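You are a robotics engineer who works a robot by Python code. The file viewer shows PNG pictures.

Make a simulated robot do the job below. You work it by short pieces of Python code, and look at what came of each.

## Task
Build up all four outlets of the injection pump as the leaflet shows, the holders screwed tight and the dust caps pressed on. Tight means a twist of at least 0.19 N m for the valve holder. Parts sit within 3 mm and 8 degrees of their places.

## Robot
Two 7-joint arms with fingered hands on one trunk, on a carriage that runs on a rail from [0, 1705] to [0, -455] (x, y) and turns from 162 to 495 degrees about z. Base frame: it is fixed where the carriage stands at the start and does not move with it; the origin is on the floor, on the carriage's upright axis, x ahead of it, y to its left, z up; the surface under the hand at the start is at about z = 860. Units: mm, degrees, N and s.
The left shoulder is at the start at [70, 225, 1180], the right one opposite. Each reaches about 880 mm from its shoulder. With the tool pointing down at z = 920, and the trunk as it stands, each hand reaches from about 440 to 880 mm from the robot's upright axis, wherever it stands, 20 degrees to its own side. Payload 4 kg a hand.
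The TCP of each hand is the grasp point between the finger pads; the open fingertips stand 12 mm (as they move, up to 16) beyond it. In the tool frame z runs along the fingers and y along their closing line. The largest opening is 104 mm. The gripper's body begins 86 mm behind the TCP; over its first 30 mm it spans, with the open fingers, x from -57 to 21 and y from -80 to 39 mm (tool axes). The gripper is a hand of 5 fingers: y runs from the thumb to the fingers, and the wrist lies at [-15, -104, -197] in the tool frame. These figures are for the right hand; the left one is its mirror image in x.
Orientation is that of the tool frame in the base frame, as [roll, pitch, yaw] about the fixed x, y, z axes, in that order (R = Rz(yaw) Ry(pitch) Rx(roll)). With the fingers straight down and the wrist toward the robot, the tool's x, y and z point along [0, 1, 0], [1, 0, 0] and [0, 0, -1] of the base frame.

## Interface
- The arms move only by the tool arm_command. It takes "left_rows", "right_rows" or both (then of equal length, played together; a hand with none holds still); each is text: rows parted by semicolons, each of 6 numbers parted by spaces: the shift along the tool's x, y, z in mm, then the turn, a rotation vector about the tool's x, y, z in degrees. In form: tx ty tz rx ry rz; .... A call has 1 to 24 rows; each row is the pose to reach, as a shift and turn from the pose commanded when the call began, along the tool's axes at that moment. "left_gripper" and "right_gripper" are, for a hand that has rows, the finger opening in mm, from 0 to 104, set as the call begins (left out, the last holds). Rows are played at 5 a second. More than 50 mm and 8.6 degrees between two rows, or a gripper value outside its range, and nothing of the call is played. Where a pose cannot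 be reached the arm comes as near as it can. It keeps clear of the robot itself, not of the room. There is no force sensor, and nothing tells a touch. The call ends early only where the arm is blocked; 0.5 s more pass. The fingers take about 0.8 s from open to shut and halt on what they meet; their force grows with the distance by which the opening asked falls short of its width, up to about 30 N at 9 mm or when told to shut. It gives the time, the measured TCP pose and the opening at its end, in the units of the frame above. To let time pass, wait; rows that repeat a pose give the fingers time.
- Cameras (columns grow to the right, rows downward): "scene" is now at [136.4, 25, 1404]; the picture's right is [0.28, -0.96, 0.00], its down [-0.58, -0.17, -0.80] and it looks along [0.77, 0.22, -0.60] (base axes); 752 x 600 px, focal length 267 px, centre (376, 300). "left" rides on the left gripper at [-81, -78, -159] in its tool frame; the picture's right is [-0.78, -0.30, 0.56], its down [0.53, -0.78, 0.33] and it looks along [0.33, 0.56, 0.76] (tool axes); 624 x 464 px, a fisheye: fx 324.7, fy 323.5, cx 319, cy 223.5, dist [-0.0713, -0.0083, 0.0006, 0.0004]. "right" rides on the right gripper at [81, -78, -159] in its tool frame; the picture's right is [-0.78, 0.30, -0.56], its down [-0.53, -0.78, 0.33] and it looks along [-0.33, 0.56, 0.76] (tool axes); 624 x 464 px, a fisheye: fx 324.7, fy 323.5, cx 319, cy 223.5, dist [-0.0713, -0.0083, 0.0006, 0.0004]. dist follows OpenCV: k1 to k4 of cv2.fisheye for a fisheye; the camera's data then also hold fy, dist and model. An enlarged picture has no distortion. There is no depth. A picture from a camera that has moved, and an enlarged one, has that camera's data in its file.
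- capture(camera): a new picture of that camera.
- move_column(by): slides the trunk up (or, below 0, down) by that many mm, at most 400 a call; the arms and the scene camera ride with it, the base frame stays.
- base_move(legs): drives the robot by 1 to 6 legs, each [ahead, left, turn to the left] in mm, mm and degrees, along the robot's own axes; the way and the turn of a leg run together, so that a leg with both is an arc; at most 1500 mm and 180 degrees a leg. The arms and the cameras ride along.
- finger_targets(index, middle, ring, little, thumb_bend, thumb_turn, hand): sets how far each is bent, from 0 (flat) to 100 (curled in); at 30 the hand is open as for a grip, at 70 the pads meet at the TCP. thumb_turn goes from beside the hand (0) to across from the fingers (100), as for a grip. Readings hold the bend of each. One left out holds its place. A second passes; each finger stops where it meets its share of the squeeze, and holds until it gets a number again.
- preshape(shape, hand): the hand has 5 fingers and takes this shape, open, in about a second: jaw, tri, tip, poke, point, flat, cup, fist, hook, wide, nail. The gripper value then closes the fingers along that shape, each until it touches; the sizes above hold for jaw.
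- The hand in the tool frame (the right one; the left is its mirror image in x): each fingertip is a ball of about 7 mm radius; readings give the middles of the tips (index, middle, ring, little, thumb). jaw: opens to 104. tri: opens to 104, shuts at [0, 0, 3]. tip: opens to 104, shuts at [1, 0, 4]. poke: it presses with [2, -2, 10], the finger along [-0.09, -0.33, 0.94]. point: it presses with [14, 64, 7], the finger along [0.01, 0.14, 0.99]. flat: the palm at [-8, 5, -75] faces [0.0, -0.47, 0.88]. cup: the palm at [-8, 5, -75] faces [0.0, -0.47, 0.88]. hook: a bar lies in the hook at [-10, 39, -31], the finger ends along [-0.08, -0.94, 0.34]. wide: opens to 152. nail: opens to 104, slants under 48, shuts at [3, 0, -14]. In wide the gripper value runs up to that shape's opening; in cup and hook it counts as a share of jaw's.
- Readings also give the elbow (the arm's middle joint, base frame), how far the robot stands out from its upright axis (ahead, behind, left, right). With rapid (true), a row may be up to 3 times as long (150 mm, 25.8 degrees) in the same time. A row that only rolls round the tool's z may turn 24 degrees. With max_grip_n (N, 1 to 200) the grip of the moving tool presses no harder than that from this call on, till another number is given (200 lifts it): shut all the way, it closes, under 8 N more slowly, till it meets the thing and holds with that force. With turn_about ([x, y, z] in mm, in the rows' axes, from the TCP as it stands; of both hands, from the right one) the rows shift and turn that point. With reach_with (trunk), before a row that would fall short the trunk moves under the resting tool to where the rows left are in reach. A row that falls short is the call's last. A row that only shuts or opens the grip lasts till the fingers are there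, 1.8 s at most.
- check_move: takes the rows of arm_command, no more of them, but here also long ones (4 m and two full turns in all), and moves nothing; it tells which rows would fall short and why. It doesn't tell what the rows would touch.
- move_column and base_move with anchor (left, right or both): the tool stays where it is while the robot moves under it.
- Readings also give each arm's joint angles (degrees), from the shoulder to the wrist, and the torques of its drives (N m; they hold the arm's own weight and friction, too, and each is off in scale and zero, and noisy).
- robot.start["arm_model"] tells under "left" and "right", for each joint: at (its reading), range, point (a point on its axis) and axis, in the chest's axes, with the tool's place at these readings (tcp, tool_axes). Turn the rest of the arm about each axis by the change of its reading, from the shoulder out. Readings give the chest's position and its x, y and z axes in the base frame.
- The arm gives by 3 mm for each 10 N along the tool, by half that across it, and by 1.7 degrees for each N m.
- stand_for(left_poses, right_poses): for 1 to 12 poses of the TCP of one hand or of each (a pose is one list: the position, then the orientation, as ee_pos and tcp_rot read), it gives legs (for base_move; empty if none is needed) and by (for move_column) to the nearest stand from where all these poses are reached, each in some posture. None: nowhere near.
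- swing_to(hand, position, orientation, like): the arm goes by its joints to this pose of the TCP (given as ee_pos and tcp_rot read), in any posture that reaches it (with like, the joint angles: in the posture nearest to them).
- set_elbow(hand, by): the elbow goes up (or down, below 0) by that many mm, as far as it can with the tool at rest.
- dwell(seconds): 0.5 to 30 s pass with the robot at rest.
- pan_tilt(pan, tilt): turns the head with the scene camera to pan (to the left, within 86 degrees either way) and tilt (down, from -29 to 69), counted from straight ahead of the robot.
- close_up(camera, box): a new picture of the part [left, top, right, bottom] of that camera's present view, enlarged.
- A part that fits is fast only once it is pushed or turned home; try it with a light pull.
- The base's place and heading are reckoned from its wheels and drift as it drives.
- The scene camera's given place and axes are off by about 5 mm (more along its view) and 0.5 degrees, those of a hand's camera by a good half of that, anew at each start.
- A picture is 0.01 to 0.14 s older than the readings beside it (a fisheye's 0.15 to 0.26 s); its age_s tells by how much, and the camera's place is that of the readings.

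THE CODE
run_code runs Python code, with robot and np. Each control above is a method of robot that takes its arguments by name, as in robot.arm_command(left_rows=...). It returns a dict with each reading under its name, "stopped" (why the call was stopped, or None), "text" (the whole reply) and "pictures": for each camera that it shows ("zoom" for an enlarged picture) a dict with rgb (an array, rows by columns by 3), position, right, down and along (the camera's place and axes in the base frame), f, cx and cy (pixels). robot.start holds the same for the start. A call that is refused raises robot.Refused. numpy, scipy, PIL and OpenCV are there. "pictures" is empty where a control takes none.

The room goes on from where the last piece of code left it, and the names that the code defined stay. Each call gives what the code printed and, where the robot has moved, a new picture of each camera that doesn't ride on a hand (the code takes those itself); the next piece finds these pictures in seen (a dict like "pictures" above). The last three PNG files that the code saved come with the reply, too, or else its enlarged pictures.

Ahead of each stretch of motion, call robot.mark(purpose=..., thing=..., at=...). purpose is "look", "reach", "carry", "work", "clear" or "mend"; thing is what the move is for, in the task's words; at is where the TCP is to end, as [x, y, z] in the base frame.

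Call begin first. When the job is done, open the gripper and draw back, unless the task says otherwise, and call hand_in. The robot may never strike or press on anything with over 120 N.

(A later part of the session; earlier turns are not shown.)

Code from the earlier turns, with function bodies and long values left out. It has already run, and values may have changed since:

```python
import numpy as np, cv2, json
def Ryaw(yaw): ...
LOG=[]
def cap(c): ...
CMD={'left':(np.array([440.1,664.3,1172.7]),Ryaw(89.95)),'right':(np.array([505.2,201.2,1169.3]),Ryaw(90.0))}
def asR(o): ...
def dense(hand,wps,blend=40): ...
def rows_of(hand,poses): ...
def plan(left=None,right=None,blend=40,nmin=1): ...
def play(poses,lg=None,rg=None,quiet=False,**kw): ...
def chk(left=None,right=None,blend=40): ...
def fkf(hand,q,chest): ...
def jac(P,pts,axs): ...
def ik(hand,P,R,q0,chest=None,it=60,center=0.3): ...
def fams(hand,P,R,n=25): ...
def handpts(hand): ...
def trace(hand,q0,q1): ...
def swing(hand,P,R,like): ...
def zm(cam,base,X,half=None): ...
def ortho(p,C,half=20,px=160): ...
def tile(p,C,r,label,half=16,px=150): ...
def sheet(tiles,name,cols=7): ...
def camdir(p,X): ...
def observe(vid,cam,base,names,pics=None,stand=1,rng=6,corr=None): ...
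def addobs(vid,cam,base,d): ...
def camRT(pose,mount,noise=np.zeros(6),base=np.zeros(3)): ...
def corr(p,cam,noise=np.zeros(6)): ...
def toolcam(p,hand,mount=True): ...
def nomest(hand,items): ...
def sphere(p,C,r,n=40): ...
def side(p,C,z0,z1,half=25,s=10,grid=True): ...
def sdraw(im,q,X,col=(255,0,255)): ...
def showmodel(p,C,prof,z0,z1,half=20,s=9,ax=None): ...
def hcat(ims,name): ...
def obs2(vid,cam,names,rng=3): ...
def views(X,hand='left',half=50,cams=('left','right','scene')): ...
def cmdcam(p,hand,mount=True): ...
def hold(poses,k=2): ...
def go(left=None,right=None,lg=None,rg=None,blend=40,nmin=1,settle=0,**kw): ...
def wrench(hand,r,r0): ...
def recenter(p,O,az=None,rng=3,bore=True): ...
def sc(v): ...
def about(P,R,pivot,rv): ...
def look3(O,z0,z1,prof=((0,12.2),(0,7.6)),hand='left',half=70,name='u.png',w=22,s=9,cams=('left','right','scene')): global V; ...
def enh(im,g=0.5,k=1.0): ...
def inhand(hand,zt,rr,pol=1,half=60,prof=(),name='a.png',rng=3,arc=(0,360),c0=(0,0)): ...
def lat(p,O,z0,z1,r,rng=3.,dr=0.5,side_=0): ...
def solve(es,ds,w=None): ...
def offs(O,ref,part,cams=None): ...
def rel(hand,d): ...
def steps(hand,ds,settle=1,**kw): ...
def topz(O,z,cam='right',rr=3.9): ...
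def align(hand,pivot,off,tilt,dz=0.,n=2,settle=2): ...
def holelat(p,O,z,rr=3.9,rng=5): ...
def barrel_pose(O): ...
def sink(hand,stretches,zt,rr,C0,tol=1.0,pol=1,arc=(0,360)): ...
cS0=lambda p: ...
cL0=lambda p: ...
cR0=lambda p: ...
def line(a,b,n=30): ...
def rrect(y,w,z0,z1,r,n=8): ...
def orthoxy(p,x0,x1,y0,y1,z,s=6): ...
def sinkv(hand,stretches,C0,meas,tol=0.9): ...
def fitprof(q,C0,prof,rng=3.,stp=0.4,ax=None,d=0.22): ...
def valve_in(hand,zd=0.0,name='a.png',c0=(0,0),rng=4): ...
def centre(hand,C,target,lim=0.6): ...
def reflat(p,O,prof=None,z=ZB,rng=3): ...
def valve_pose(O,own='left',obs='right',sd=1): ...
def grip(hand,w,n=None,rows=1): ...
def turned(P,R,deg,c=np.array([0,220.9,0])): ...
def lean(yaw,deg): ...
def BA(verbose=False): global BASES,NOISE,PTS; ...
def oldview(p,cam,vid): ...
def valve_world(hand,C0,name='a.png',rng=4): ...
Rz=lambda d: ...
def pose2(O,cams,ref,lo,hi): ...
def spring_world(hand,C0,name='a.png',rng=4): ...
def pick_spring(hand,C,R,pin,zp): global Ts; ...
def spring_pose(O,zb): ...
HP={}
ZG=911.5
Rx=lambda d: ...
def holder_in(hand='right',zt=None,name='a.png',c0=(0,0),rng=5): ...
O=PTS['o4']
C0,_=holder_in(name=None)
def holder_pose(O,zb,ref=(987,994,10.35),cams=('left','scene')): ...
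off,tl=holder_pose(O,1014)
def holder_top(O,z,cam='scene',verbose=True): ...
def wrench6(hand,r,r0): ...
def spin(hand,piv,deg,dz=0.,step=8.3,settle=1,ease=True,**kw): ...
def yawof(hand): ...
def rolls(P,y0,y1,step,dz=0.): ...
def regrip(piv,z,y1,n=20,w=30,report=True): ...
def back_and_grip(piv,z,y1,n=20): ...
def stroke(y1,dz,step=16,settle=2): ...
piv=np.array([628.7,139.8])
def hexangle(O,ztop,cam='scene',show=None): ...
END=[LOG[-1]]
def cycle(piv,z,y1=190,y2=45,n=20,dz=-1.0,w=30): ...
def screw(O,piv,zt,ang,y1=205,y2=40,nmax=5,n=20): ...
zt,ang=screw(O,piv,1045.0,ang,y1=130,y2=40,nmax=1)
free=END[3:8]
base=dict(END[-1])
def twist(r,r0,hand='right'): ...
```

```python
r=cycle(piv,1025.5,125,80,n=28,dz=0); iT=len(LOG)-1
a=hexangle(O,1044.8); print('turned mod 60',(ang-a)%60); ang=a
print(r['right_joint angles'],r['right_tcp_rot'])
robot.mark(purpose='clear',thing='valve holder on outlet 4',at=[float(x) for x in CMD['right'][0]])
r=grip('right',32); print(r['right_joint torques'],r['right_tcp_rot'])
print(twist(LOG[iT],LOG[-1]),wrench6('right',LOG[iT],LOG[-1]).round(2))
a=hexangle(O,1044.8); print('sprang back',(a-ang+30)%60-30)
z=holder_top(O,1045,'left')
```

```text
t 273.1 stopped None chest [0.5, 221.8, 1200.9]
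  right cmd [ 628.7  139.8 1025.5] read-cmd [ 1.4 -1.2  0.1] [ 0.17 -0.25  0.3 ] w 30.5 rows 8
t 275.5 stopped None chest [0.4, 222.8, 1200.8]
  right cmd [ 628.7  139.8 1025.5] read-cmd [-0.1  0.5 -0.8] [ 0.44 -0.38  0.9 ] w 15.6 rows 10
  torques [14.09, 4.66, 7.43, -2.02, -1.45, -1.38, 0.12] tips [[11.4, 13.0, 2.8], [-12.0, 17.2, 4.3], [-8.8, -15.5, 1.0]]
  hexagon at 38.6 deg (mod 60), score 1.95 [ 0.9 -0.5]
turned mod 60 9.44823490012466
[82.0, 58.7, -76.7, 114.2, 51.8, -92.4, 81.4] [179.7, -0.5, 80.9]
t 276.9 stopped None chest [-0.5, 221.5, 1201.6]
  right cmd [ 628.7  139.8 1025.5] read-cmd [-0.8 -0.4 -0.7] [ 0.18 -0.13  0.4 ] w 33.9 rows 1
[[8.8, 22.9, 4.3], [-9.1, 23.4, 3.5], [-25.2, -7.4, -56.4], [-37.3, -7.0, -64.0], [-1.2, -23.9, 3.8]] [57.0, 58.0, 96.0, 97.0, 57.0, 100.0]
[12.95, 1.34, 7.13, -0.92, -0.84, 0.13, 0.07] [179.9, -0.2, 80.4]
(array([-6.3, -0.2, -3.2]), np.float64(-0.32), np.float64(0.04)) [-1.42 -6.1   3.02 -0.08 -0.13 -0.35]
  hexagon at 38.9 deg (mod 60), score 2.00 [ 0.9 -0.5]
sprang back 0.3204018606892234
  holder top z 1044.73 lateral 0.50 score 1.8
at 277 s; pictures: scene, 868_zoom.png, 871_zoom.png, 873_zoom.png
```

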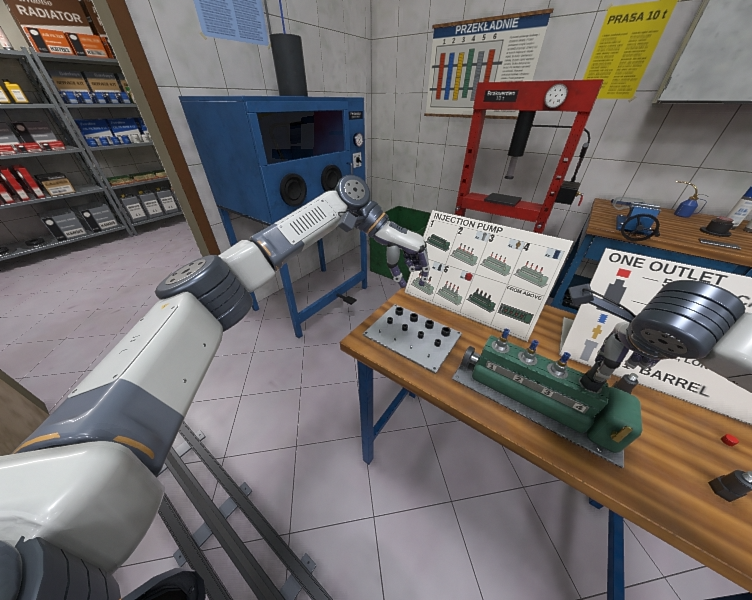

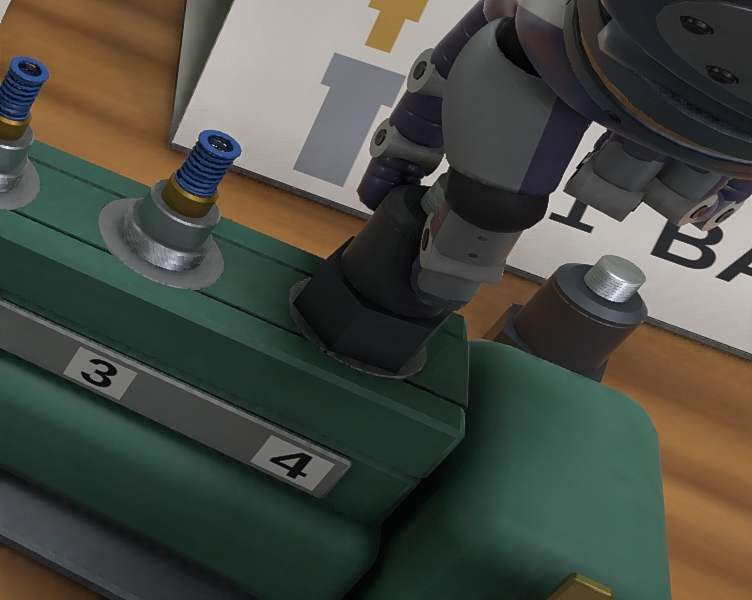

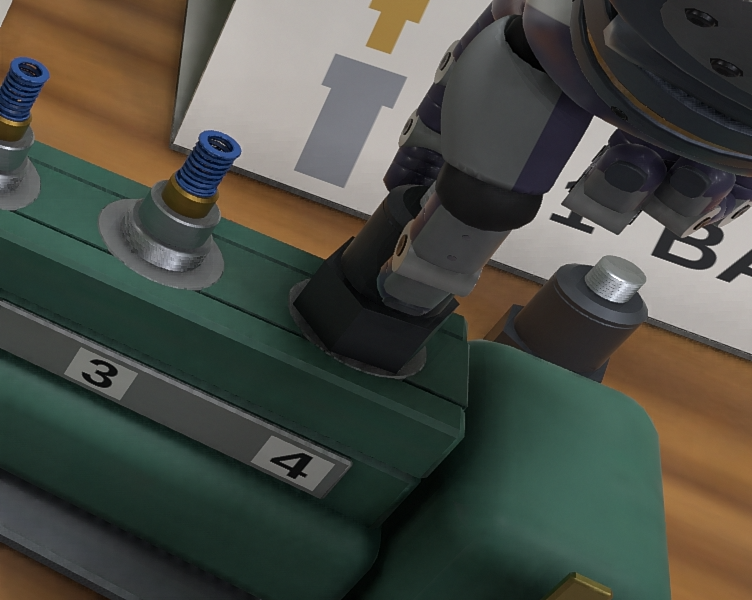

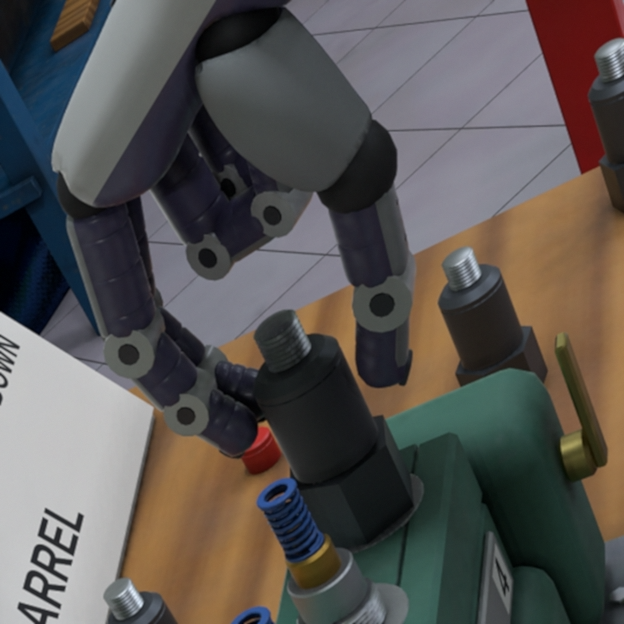

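```python
def holder_wps(B,yaw):
    P,R=CMD['right']
    return [([P[0],P[1],1075],R,22),([P[0]*.5+B[0]*.5,P[1]*.4+B[1]*.6,1060],(yawof('right')+yaw*2)/3),([B[0],B[1],975],yaw),([B[0],B[1],ZG],yaw,18)]
B=HP['h2']+[-.5,-1,0]
wps=holder_wps(B,120); chk(right=wps,blend=[14,50,25])
ps=[(np.array(w[0],float),asR(w[1])) for w in wps]+[(np.array([B[0],B[1],1000]),Ryaw(120)),(np.array([630,50,1110]),Ryaw(160)),(np.array([630,199,1110]),Ryaw(190))]+[(np.array([630,199,1029]),Ryaw(y)) for y in (190,120,35,120,220)]
print(robot.check_move(right_rows=rows_of('right',ps))['text'])
B4=HP['h4']
ps=[(np.array(w[0],float),asR(w[1])) for w in holder_wps(B4,90)]+[(np.array([B4[0],B4[1],1000]),Ryaw(90)),(np.array([630,50,1110]),Ryaw(160)),(np.array([630,257,1110]),Ryaw(190))]+[(np.array([630,257,1029]),Ryaw(y)) for y in (190,120,35,120,220)]
print(robot.check_move(right_rows=rows_of('right',ps))['text'])
```

```text
rows 14
every row is in reach
right fingertips at the last pose, as now bent (base frame): [[650.0, -89.0, 907.0], [659.0, -105.0, 907.0], [641.0, -134.0, 967.0], [647.0, -144.0, 975.0], [614.0, -122.0, 908.0]]
every row is in reach
right fingertips at the last pose, as now bent (base frame): [[608.0, 210.0, 1025.0], [622.0, 222.0, 1025.0], [654.0, 209.0, 1085.0], [663.0, 217.0, 1093.0], [646.0, 181.0, 1026.0]]
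every row is in reach
right fingertips at the last pose, as now bent (base frame): [[608.0, 268.0, 1025.0], [622.0, 280.0, 1025.0], [653.0, 267.0, 1085.0], [663.0, 275.0, 1093.0], [646.0, 239.0, 1026.0]]
at 277 s; pictures: scene
```

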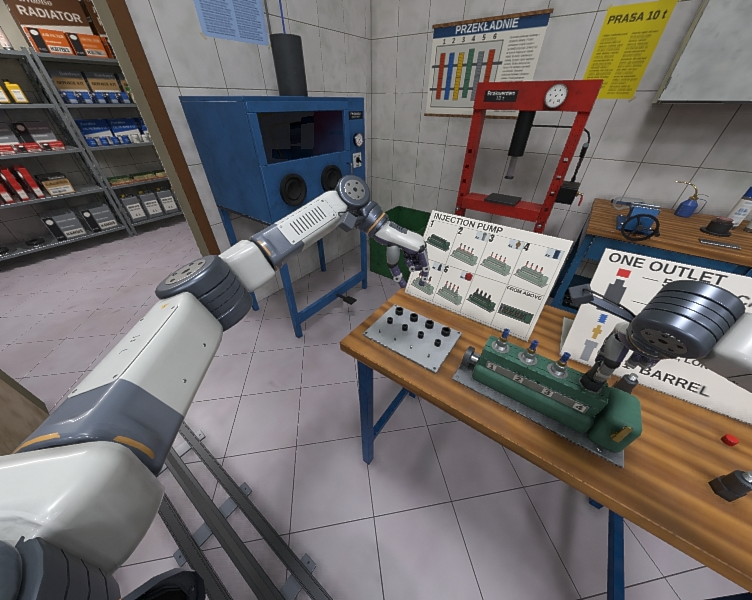

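```python
robot.mark(purpose='reach',thing='second valve holder',at=[float(B[0]),float(B[1]),ZG])
r=go(right=wps,rg=42,blend=[14,50,25],settle=1)
C,q=holder_in()
```

```text
t 280.1 stopped None chest [-0.4, 221.7, 1201.6]
right [633.7, -109.9, 910.5] [-180.0, -0.3, 120.1] w 43.0 q [64.1, 93.1, -81.4, 97.0, 95.3, -35.9, -9.2] elb [267.5, -283.8, 1203.4]
  right cmd [ 632.96 -108.2   911.5 ] read-cmd [ 0.7 -1.7 -1. ] [0.26 0.15 0.1 ] w 43.0 rows 15
tool xy [  1.44  -3.95 -18.7 ] 2.1
at 280 s; pictures: scene, a.png
```

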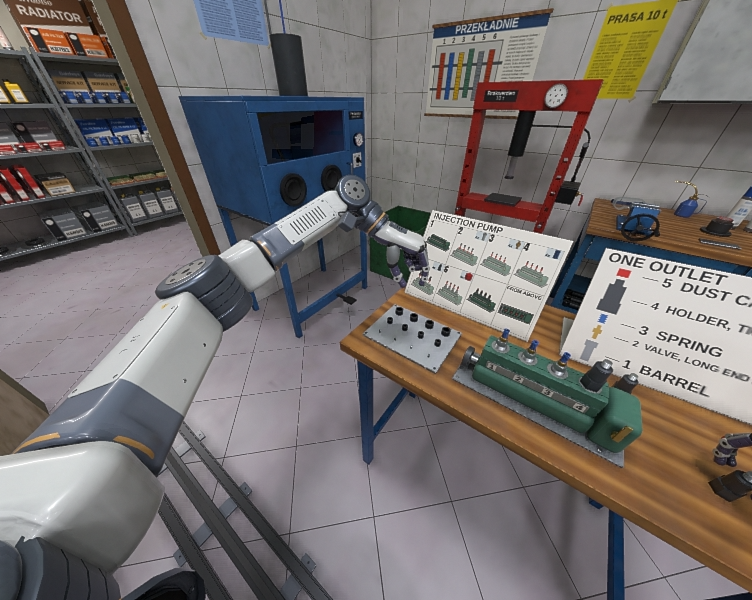

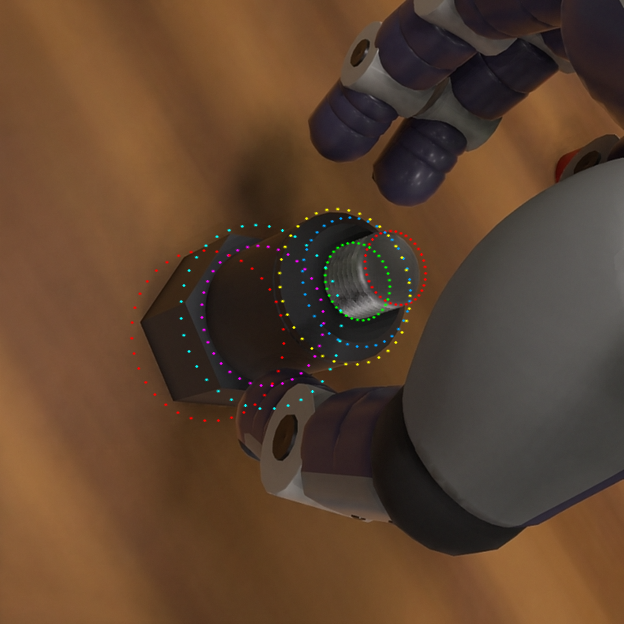

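```python
def fetch_holder(C,O,Y0=185,mid=None):
    global C0,off,tl
    centre('right',C,(0,0.6))
    r=grip('right',0,20,3)
    C,q=holder_in()
    H=np.array([O[0]-1.1,O[1]-1.6,1083.5])-Ryaw(Y0)@[C[0],C[1],0]
    P=CMD['right'][0]; y0=yawof('right')
    wps=[([P[0],P[1],950],y0,20)]+(mid or [([630,30,1112],(y0+2*Y0)/3)])+[([H[0],H[1],1112],Y0),(H,Y0,12)]
    robot.mark(purpose='carry',thing='valve holder to its outlet',at=[float(x) for x in H])
    r=go(right=wps,blend=[18]+[50]*(len(wps)-3)+[12],settle=2)
    C0,_=holder_in(name=None)
    look3(O,965,1105,prof=[(0,12.5),(-10,19)],hand='right',half=80,w=28,s=6,cams=('left','scene'))
    off,tl=holder_pose(O,1030)
O=PTS['o3']; fetch_holder(C,O)
```

```text
t 280.8 stopped None chest [-0.6, 221.6, 1201.6]
  right cmd [ 628.3  -109.23  911.5 ] read-cmd [ 1.2  1.5 -1. ] [ 0.31  0.06 -0.1 ] w 43.0 rows 1
t 283.0 stopped None chest [-0.6, 221.7, 1201.6]
  right cmd [ 628.3  -109.23  911.5 ] read-cmd [ 0.9  1.6 -0.8] [ 0.26  0.15 -0.1 ] w 20.1 rows 3
[[8.9, 12.6, 3.3], [-9.2, 19.8, 3.8], [-23.9, -7.2, -61.2], [-35.9, -7.4, -66.9], [0.8, -17.1, 2.7]] [66.0, 61.0, 99.0, 100.0, 62.0, 100.0]
tool xy [ -3.82   1.68 -18.7 ] 2.5
t 287.0 stopped None chest [-0.2, 221.6, 1201.9]
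right [624.6, 194.5, 1083.6] [179.5, 0.1, -174.8] w 18.2 q [82.9, 53.0, -65.7, 85.0, 109.5, -80.6, -42.8] elb [437.1, -130.0, 1179.9]
  right cmd [ 624.91  195.45 1083.5 ] read-cmd [-0.3 -1.   0.1] [ 0.51 -0.06  0.2 ] w 18.2 rows 18
tool xy [ -5.46   1.76 -18.7 ] 2.6
  left: ref 0.36 r 10.45 hex 2.06/1.76 r 18.30 body 1.10 r 14.05 stub -5.06 r 6.80 lean -2.1 [-0.93 -0.37]
  scene: ref 0.40 r 10.40 hex 2.00/1.90 r 18.25 body 1.70 r 14.05 stub 1.20 r 6.85 lean -0.8 [-0.19 -0.98]
  offset [-1.58 -1.45] lean deg [2.1 0.4]
at 287 s; pictures: scene, a.png, u.png
```

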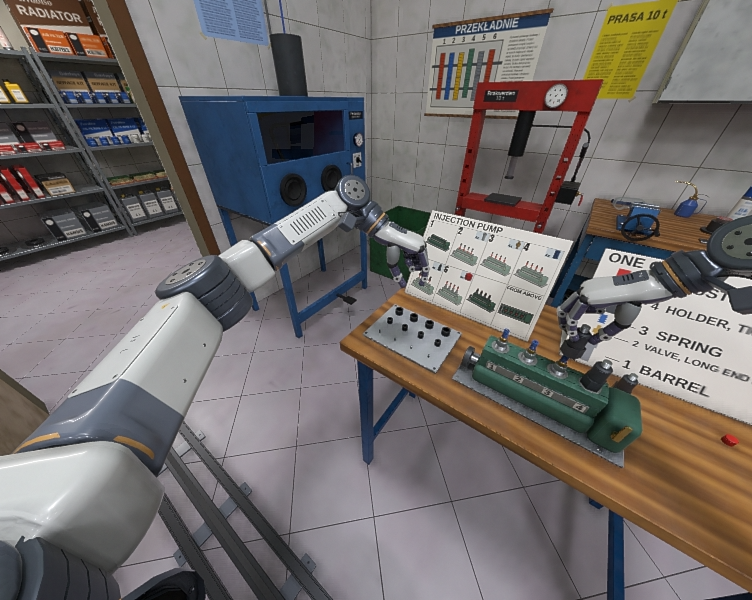

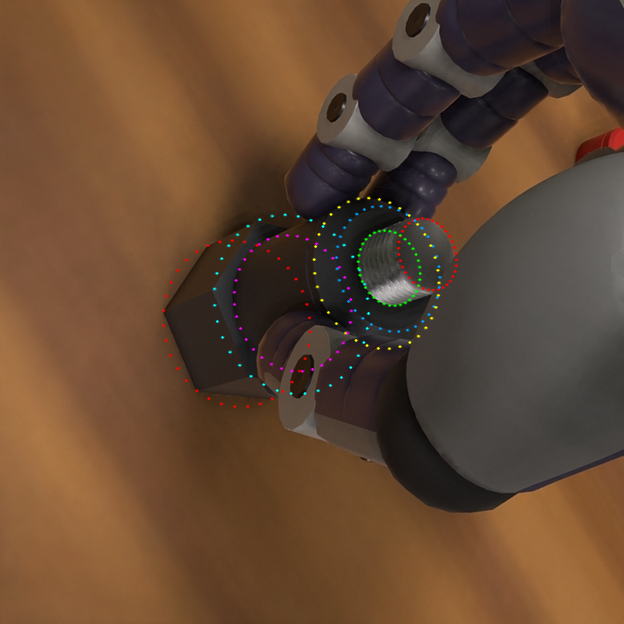

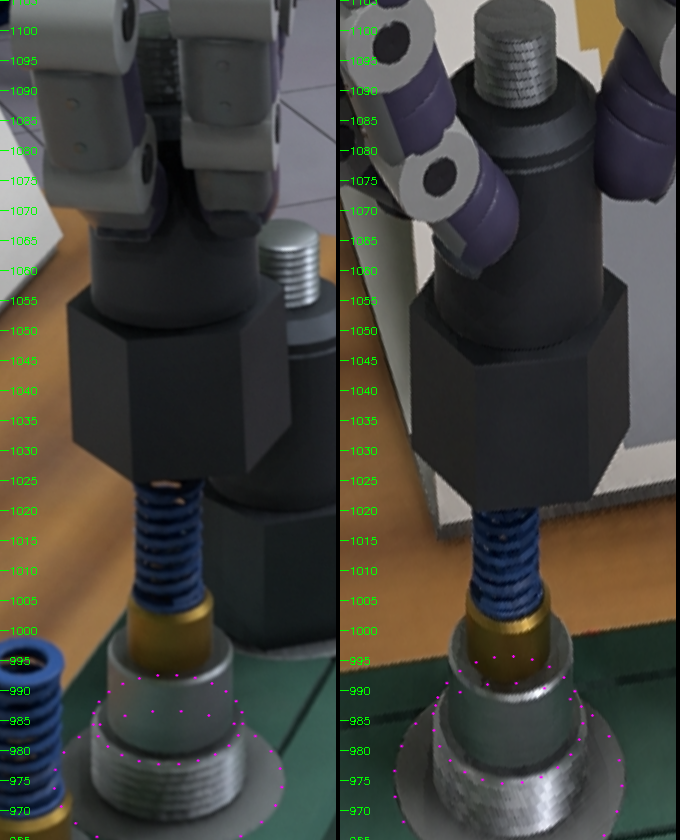

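```python
def lower1(O):
    global off,tl
    P,R=CMD['right']; a=np.array([tl[0],tl[1],1.]); a/=np.linalg.norm(a); c=np.cross(a,[0,0,1.]); rv=c/max(np.linalg.norm(c),1e-9)*np.degrees(np.arccos(a[2]))
    ps=[]
    for t,dz in ((.5,0),(1,-1),(1,-5),(1,-12),(1,-19),(1,-23)):
        p,r_=about(P,R,np.array([O[0]+off[0],O[1]+off[1],1030]),rv*t); ps.append((p+[-off[0]*t,-off[1]*t,dz],r_))
    play(hold({'right':ps},2),quiet=True)
    look3(O,965,1095,prof=[(0,12.5),(-10,19)],hand='right',half=80,w=28,s=6,cams=('left','scene'))
    off,tl=holder_pose(O,1007,ref=(975,982,12.75))
    return holder_top(O,1077)
zt=lower1(O)
```

```text
t 288.7 stopped None chest [-0.2, 221.6, 1201.9]
  right cmd [ 624.57  196.5  1060.33] read-cmd [ 0.2 -0.7  1. ] [0.13 0.2  0.31] w 18.5 rows 8
  left: ref 0.20 r 12.70 hex -0.94/-0.94 r 18.40 body -0.76 r 14.10 stub -1.30 r 6.95 lean 0.4 [-0.93 -0.37]
  scene: ref 0.40 r 12.80 hex -1.10/-1.06 r 18.25 body -1.00 r 14.15 stub -0.70 r 6.85 lean 0.4 [-0.19 -0.98]
  offset [0.71 1.45] lean deg [-0.3 -0.4]
  holder top z 1079.54 lateral -0.66 score 3.9
at 289 s; pictures: scene, u.png
```

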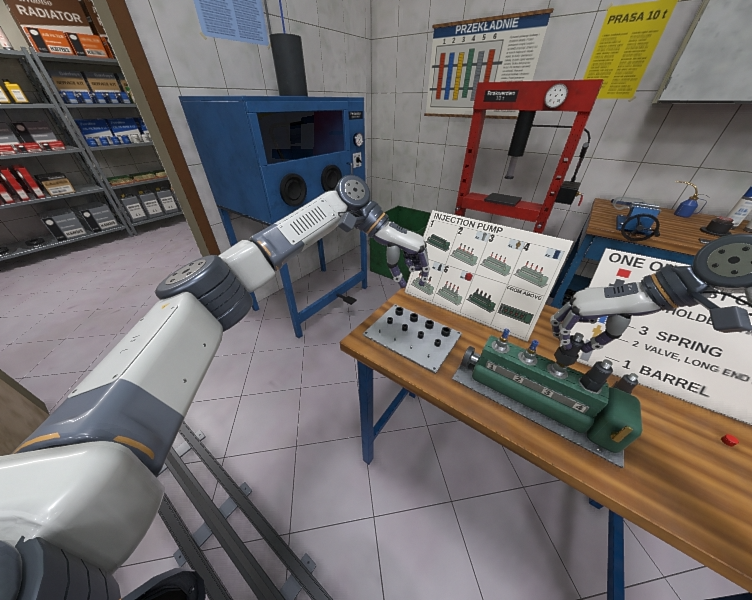

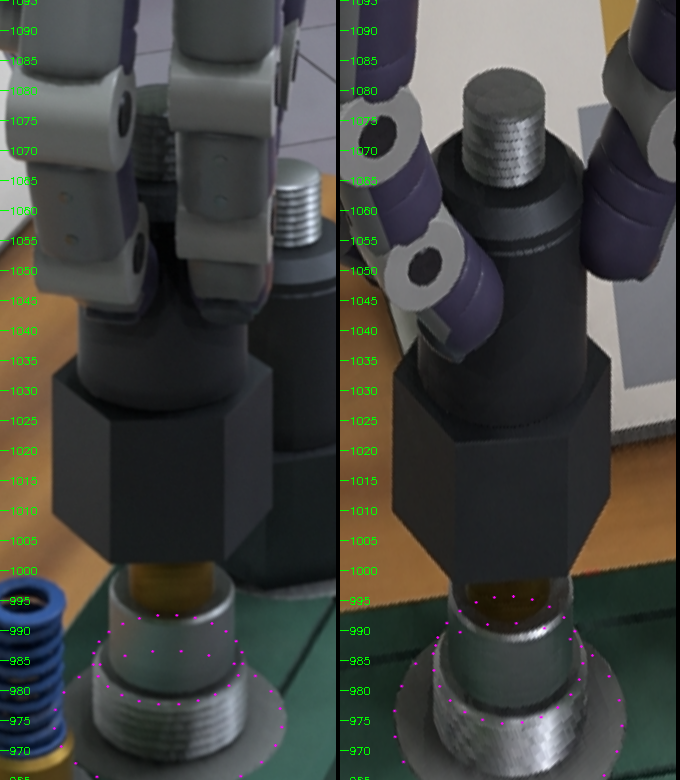

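```python
def lower2(O,zt,k=0.85):
    global off,tl
    a,b=-off*k; dz=1059.5-zt; n0=len(LOG)-1
    r=steps('right',[[a,b,dz*t] for t in (.1,.35,.62,.85,1)],2,quiet=True); print('force',wrench('right',LOG[-1],LOG[n0]).round(1))
    look3(O,965,1075,prof=[(0,12.5),(-10,19)],hand='right',half=80,w=28,s=7,cams=('left','scene'))
    off,tl=holder_pose(O,989.5,ref=(973,978,12.75))
    return holder_top(O,1059)
zt=lower2(O,zt)
```

```text
t 290.2 stopped None chest [-0.2, 221.7, 1201.9]
  right cmd [ 623.97  195.26 1040.29] read-cmd [-0.4 -0.2 -2. ] [0.13 0.2  0.31] w 18.4 rows 7
force [-1.7 -1.2  0.9]
  left: ref 0.10 r 12.60 hex -0.14/-0.16 r 18.30 body 4.00 r 13.95 stub 1.50 r 6.75 lean 9.0 [-0.93 -0.37]
  scene: ref 0.34 r 12.75 hex -0.00/0.04 r 18.25 body -0.00 r 14.15 stub 0.30 r 6.85 lean 0.3 [-0.19 -0.98]
  offset [1.66 0.08] lean deg [-10.3   1.6]
  holder top z 1057.95 lateral 0.34 score 3.7
at 290 s; pictures: scene, u.png
```

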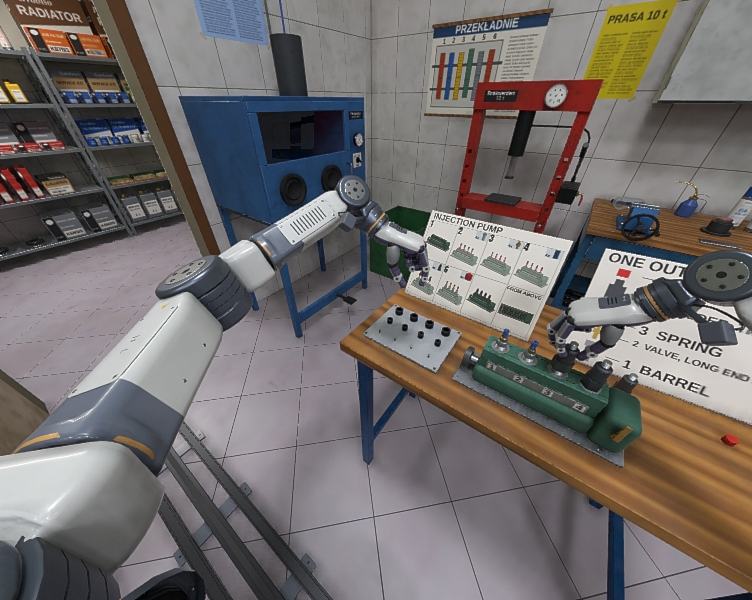

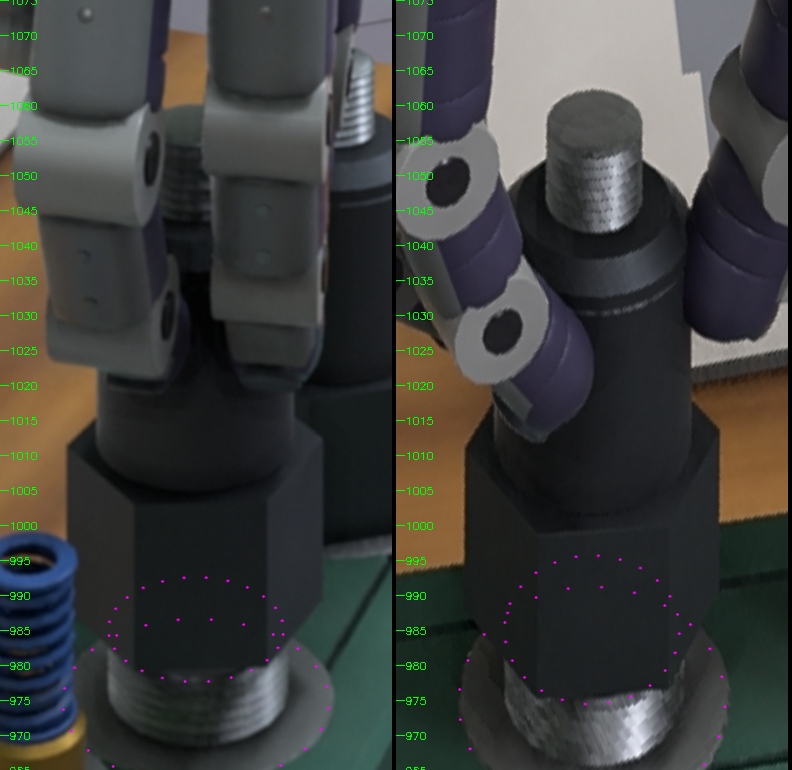

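```python
def set_on(O,zt,o=(0,0),y2=40):
    global piv,ang
    a,b=-np.array(o,float); dz=1050.6-zt; n0=len(LOG)-1
    r=steps('right',[[a,b,dz*t] for t in (.25,.55,.85,1)],1,quiet=True); print('force',wrench('right',LOG[-1],LOG[n0]).round(1))
    z=holder_top(O,1052); C,_=holder_in(name=None,c0=C0[:2],rng=3); a0=hexangle(O,z)
    P,R=CMD['right']; piv=(P+R@[C[0],C[1],-18.7])[:2]; print('pivot',piv.round(2),'map',O[:2].round(2))
    if z>1055: print('not on'); return z
    robot.mark(purpose='work',thing='valve holder: screw it on',at=[float(x) for x in P])
    deg=y2-yawof('right'); r=spin('right',piv,deg,dz=-2.5,step=13,settle=2,rapid=True); print(r['right_joint torques'],r['right_fingertips'],r['right_joint angles'])
    z=holder_top(O,1050,'left'); ang=hexangle(O,1050); print('turned mod 60 %.1f hand %.1f'%((a0-ang)%60,-deg%60))
    look3(O,965,1075,prof=[(0,12.5),(-10,19)],hand='right',half=80,w=28,s=7,cams=('left','scene'))
    return z
z=set_on(O,zt,(0.1,0.25))
```

```text
t 291.3 stopped None chest [-0.8, 221.6, 1202.0]
  right cmd [ 623.87  195.01 1032.94] read-cmd [0.6 0.2 2.4] [0.34 0.02 0.32] w 17.7 rows 5
force [ 1.6  2.  -4.9]
  holder top z 1054.70 lateral 0.67 score 4.0
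tool xy [ -5.25   1.82 -18.7 ] 2.7
  hexagon at 24.4 deg (mod 60), score 2.25 [ 1.2 -1. ]
pivot [628.26 197.14] map [629.67 199.06]
t 294.5 stopped None chest [1.2, 221.5, 1205.1]
  right cmd [ 630.64  201.41 1030.44] read-cmd [ 3.6 -0.2  1.7] [ 0.04 -0.74  0.11] w 17.9 rows 15
[16.0, 1.45, 6.09, -1.06, -0.09, -1.33, -0.12] [[9.4, 12.7, 3.5], [-9.3, 19.7, 3.9], [-25.8, -4.5, -66.0], [-37.1, -6.0, -70.1], [1.4, -16.2, 2.1]] [94.1, 35.4, -91.7, 94.2, 63.1, -113.9, 121.9]
  holder top z 1047.29 lateral -0.56 score 1.5
  hexagon at 0.5 deg (mod 60), score 2.35 [ 0.3 -0.4]
turned mod 60 23.9 hand 25.0
at 295 s; pictures: scene, u.png
```

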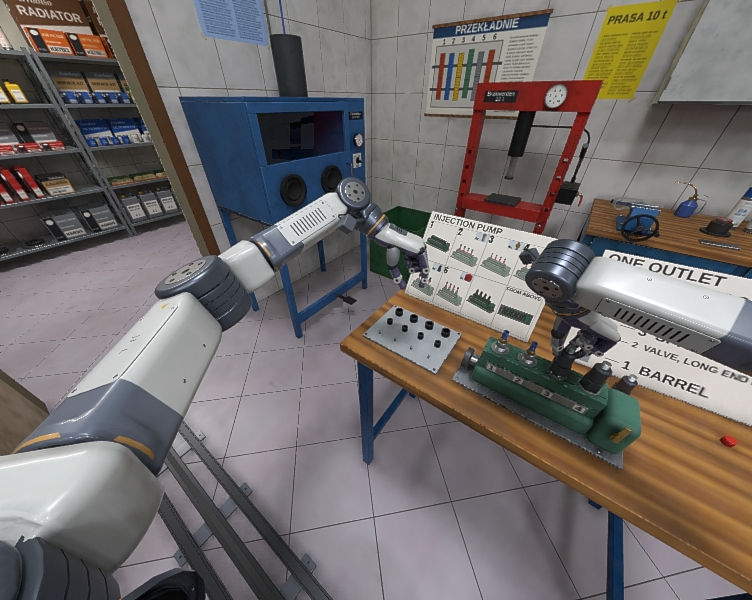

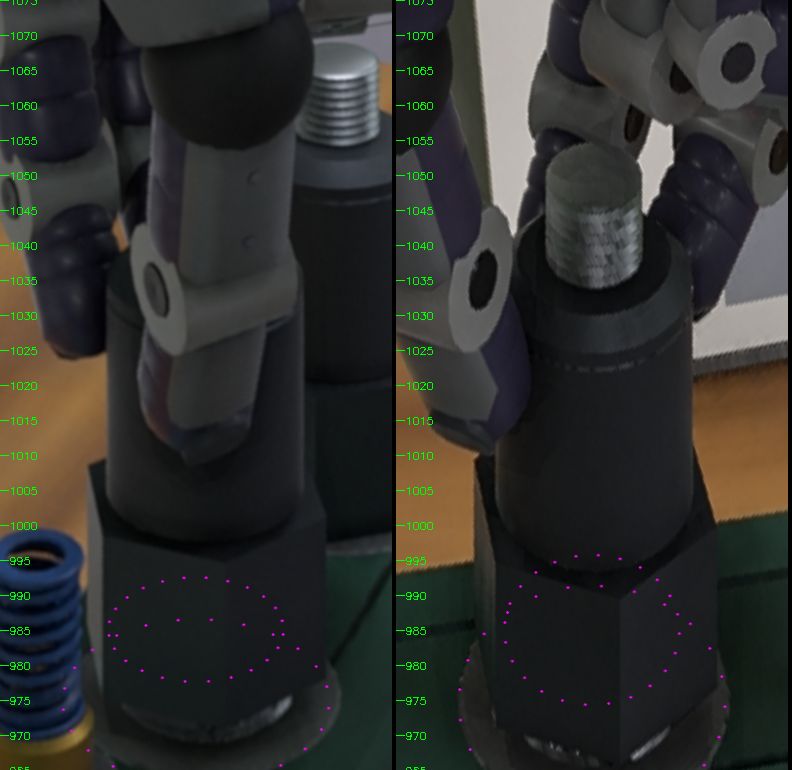

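```python
import inspect
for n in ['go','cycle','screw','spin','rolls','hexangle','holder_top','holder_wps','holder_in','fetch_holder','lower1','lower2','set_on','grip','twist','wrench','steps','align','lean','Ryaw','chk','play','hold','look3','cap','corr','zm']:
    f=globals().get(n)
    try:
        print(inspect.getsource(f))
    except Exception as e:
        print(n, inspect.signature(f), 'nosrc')
print(CMD['right'][0], yawof(CMD['right'][1]), O, piv, ang)
```

```text
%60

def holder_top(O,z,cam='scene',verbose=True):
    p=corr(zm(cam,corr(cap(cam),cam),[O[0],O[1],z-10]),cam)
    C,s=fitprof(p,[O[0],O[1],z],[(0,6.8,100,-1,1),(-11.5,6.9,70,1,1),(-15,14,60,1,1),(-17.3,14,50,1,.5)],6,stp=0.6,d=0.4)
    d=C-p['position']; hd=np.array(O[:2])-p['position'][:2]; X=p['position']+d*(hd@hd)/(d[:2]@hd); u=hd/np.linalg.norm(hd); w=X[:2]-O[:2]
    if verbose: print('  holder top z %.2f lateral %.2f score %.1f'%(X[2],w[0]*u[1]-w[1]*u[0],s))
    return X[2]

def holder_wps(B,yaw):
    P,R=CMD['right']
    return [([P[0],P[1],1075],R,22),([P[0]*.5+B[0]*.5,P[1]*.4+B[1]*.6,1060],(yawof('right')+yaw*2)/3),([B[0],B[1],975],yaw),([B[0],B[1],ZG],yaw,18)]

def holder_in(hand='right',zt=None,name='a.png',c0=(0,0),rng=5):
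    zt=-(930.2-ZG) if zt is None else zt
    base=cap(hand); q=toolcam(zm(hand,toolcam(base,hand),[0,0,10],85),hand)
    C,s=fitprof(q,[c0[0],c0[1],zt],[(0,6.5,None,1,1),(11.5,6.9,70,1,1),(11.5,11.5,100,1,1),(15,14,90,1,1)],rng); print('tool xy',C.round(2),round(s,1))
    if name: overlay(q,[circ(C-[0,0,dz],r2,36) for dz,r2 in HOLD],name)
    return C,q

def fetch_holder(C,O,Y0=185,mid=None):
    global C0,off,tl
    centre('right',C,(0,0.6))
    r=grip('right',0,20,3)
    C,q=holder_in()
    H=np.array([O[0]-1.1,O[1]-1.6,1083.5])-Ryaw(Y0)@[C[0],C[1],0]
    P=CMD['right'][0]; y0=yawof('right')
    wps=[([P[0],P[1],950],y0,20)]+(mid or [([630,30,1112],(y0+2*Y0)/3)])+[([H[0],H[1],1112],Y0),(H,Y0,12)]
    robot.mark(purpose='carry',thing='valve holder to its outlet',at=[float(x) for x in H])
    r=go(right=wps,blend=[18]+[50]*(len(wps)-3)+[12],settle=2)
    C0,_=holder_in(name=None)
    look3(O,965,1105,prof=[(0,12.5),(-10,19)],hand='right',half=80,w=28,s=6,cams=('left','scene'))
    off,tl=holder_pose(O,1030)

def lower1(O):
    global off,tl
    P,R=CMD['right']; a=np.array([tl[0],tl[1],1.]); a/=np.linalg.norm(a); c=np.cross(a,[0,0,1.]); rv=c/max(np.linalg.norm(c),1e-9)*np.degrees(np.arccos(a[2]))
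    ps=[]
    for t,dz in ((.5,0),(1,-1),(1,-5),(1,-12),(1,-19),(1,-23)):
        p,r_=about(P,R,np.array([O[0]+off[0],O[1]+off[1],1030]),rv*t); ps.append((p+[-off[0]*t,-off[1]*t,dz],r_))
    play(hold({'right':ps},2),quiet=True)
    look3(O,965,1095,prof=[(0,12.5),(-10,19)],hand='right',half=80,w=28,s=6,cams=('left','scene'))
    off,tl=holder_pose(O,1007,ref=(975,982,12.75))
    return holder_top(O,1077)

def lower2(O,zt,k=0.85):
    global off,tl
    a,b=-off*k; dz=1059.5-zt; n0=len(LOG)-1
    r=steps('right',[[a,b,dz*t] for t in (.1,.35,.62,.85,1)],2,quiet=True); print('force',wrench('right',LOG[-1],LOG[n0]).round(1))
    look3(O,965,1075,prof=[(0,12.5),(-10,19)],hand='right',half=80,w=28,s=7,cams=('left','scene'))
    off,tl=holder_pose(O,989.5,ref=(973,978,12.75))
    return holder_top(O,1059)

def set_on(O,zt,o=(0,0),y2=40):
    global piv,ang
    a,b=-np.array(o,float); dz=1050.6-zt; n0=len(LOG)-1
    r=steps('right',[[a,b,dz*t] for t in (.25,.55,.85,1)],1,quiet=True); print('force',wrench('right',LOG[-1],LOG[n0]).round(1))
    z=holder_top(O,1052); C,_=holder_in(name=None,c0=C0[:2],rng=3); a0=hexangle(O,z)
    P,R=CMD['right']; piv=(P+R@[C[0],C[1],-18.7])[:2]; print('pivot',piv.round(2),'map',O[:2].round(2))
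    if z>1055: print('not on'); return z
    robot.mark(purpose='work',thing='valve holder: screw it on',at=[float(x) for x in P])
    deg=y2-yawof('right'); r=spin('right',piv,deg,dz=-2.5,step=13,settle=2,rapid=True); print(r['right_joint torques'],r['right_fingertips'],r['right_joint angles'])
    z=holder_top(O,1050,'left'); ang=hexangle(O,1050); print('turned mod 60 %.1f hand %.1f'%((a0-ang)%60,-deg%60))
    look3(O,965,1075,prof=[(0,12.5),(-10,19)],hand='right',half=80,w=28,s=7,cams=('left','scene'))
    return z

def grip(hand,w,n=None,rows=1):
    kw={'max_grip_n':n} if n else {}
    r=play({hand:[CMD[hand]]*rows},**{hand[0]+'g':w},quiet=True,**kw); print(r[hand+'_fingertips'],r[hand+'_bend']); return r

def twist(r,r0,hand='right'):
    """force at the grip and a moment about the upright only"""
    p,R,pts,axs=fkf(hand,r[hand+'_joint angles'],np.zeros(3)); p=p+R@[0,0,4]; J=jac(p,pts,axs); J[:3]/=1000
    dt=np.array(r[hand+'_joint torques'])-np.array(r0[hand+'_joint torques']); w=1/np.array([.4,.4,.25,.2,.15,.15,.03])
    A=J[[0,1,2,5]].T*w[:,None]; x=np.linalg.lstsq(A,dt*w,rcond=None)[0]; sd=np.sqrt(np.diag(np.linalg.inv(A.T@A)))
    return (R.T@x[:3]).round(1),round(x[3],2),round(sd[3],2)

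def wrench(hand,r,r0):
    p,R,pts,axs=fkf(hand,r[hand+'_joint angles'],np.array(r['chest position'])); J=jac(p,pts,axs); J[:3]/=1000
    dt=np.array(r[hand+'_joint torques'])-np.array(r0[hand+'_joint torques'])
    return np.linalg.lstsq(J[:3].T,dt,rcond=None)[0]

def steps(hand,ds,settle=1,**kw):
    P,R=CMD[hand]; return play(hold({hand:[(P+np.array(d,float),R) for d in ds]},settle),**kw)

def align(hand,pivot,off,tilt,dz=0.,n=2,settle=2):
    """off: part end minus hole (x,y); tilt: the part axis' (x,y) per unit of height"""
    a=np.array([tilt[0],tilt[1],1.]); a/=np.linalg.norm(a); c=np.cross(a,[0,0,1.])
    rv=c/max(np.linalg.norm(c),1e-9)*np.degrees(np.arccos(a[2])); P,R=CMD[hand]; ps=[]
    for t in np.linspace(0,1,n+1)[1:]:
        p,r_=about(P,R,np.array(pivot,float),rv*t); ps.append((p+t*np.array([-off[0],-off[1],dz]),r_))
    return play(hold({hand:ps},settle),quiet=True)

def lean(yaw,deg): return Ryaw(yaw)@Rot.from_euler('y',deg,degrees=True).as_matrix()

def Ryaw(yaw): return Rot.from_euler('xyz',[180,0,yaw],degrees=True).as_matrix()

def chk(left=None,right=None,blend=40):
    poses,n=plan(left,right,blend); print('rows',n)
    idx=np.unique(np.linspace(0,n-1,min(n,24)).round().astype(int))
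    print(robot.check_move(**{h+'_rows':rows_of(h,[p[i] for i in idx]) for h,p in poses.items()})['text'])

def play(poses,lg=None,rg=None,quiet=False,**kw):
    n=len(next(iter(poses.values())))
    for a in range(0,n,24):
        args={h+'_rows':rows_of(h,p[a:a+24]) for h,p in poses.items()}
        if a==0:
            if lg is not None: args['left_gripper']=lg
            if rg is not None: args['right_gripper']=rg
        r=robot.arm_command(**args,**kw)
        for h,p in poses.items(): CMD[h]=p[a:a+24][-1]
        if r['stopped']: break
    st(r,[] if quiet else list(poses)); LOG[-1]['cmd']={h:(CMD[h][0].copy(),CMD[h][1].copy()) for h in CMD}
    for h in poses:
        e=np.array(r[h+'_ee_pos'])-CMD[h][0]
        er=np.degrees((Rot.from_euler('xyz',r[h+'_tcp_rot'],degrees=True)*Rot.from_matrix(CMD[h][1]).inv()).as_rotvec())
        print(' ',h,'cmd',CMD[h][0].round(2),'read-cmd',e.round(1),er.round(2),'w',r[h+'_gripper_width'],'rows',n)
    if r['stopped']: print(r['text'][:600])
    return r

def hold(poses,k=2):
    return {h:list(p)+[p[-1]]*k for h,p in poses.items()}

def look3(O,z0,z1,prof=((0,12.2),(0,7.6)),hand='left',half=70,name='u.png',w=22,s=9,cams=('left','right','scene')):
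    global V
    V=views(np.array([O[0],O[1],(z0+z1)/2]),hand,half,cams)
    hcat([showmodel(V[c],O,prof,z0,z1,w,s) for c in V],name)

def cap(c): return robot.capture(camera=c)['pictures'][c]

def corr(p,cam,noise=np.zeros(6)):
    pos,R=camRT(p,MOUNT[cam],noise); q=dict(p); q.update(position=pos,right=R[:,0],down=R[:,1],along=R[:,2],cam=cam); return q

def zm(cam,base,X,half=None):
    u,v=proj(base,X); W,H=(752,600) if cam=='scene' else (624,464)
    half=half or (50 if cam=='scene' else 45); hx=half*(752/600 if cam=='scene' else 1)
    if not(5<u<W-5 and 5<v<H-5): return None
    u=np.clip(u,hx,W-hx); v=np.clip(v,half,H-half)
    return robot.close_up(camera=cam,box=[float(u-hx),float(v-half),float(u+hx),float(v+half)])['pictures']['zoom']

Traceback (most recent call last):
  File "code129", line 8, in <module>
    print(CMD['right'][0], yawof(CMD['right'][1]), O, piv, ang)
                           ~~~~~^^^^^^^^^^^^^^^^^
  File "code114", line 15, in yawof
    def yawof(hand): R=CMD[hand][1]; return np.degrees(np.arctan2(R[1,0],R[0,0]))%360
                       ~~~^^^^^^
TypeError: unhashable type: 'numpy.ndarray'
at 295 s; pictures: none, as the robot has not moved
```

```python
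print(CMD['right'][0], yawof('right'), O, piv, ang)
```

```text
[ 630.64467563  201.40551205 1030.44082263] 40.000000000000014 [629.66796172 199.06127524 985.26257605] [628.26357759 197.13993737] 0.5250947302731164
at 295 s; pictures: none, as the robot has not moved
```

```python
look3(O,965,1075,prof=[(0,12.5),(-10,19)],hand='right',half=80,w=28,s=7,cams=('left','scene'))
from PIL import Image
Image.fromarray(cap('scene')['rgb']).save('s.png')
Image.fromarray(cap('left')['rgb']).save('l.png')
```

```text
at 295 s; pictures: u.png, s.png, l.png
```

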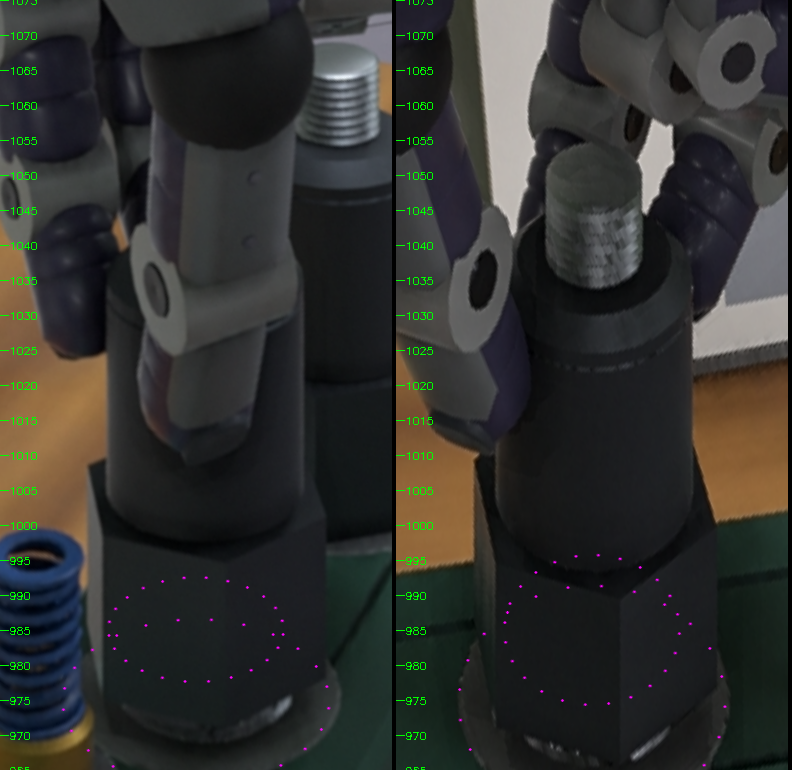

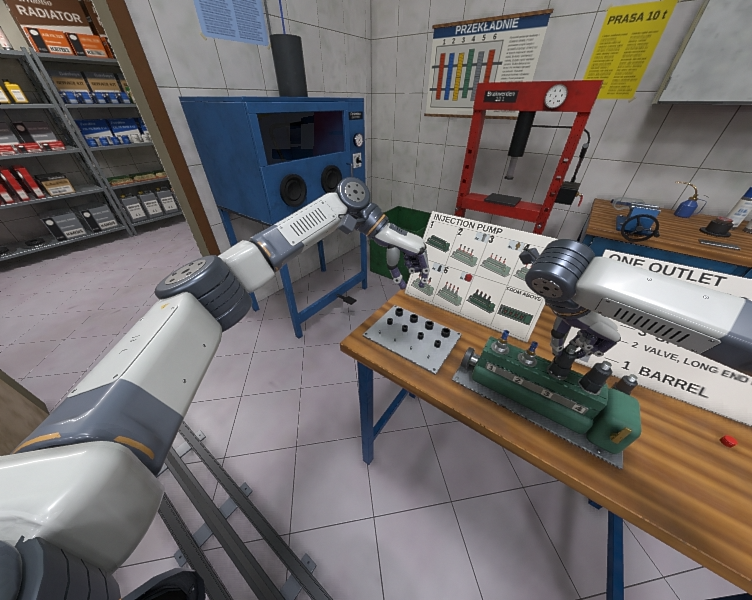

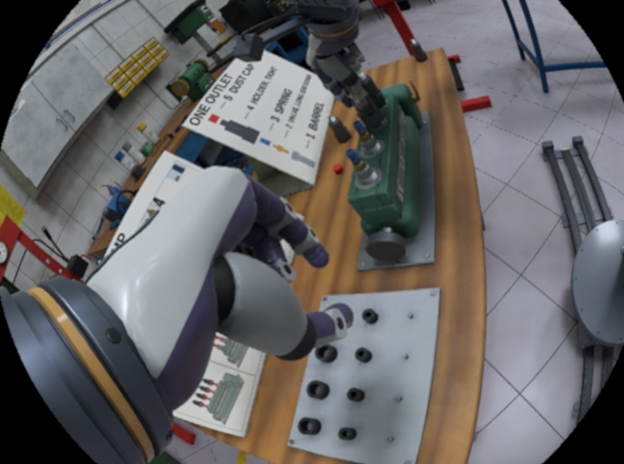

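```python
print(LOG[-1]['right_gripper_width'])
piv=np.array([628.6,197.3])
robot.mark(purpose='work',thing='valve holder: screw it on',at=[float(piv[0]),float(piv[1]),1030.])
END=[]
r=cycle(piv,1030.7,215,42,20,w=32); END.append(LOG[-1])
zt=1050-173/360*1.5
a=hexangle(O,zt); print('turned',(ang-a)%60,'exp',173%60); ang=a
holder_top(O,1049,'left')
C,q=holder_in(c0=(0,0),rng=4)
```

```text
17.9
t 298.2 stopped None chest [-0.6, 221.4, 1200.7]
  right cmd [ 628.6  197.3 1030.7] read-cmd [-0.6 -1.2  1. ] [ 0.48 -0.16  0.1 ] w 33.4 rows 12
t 303.1 stopped None chest [-0.1, 220.6, 1198.5]
  right cmd [ 628.6  197.3 1029.7] read-cmd [ 2.4 -1.4  0.4] [ 0.4  -0.45  0.1 ] w 17.4 rows 18
  torques [15.25, -1.34, 6.36, -1.75, -0.12, -0.74, 0.02] tips [[9.2, 14.0, 4.1], [-10.5, 14.8, 3.8], [1.3, -19.4, 2.6]]
  hexagon at 7.9 deg (mod 60), score 2.05 [ 0.4 -0.5]
turned 52.638734758005704 exp 53
  holder top z 1049.84 lateral -5.85 score 1.3
tool xy [  0.55   0.33 -18.7 ] 2.4
at 303 s; pictures: scene, a.png
```

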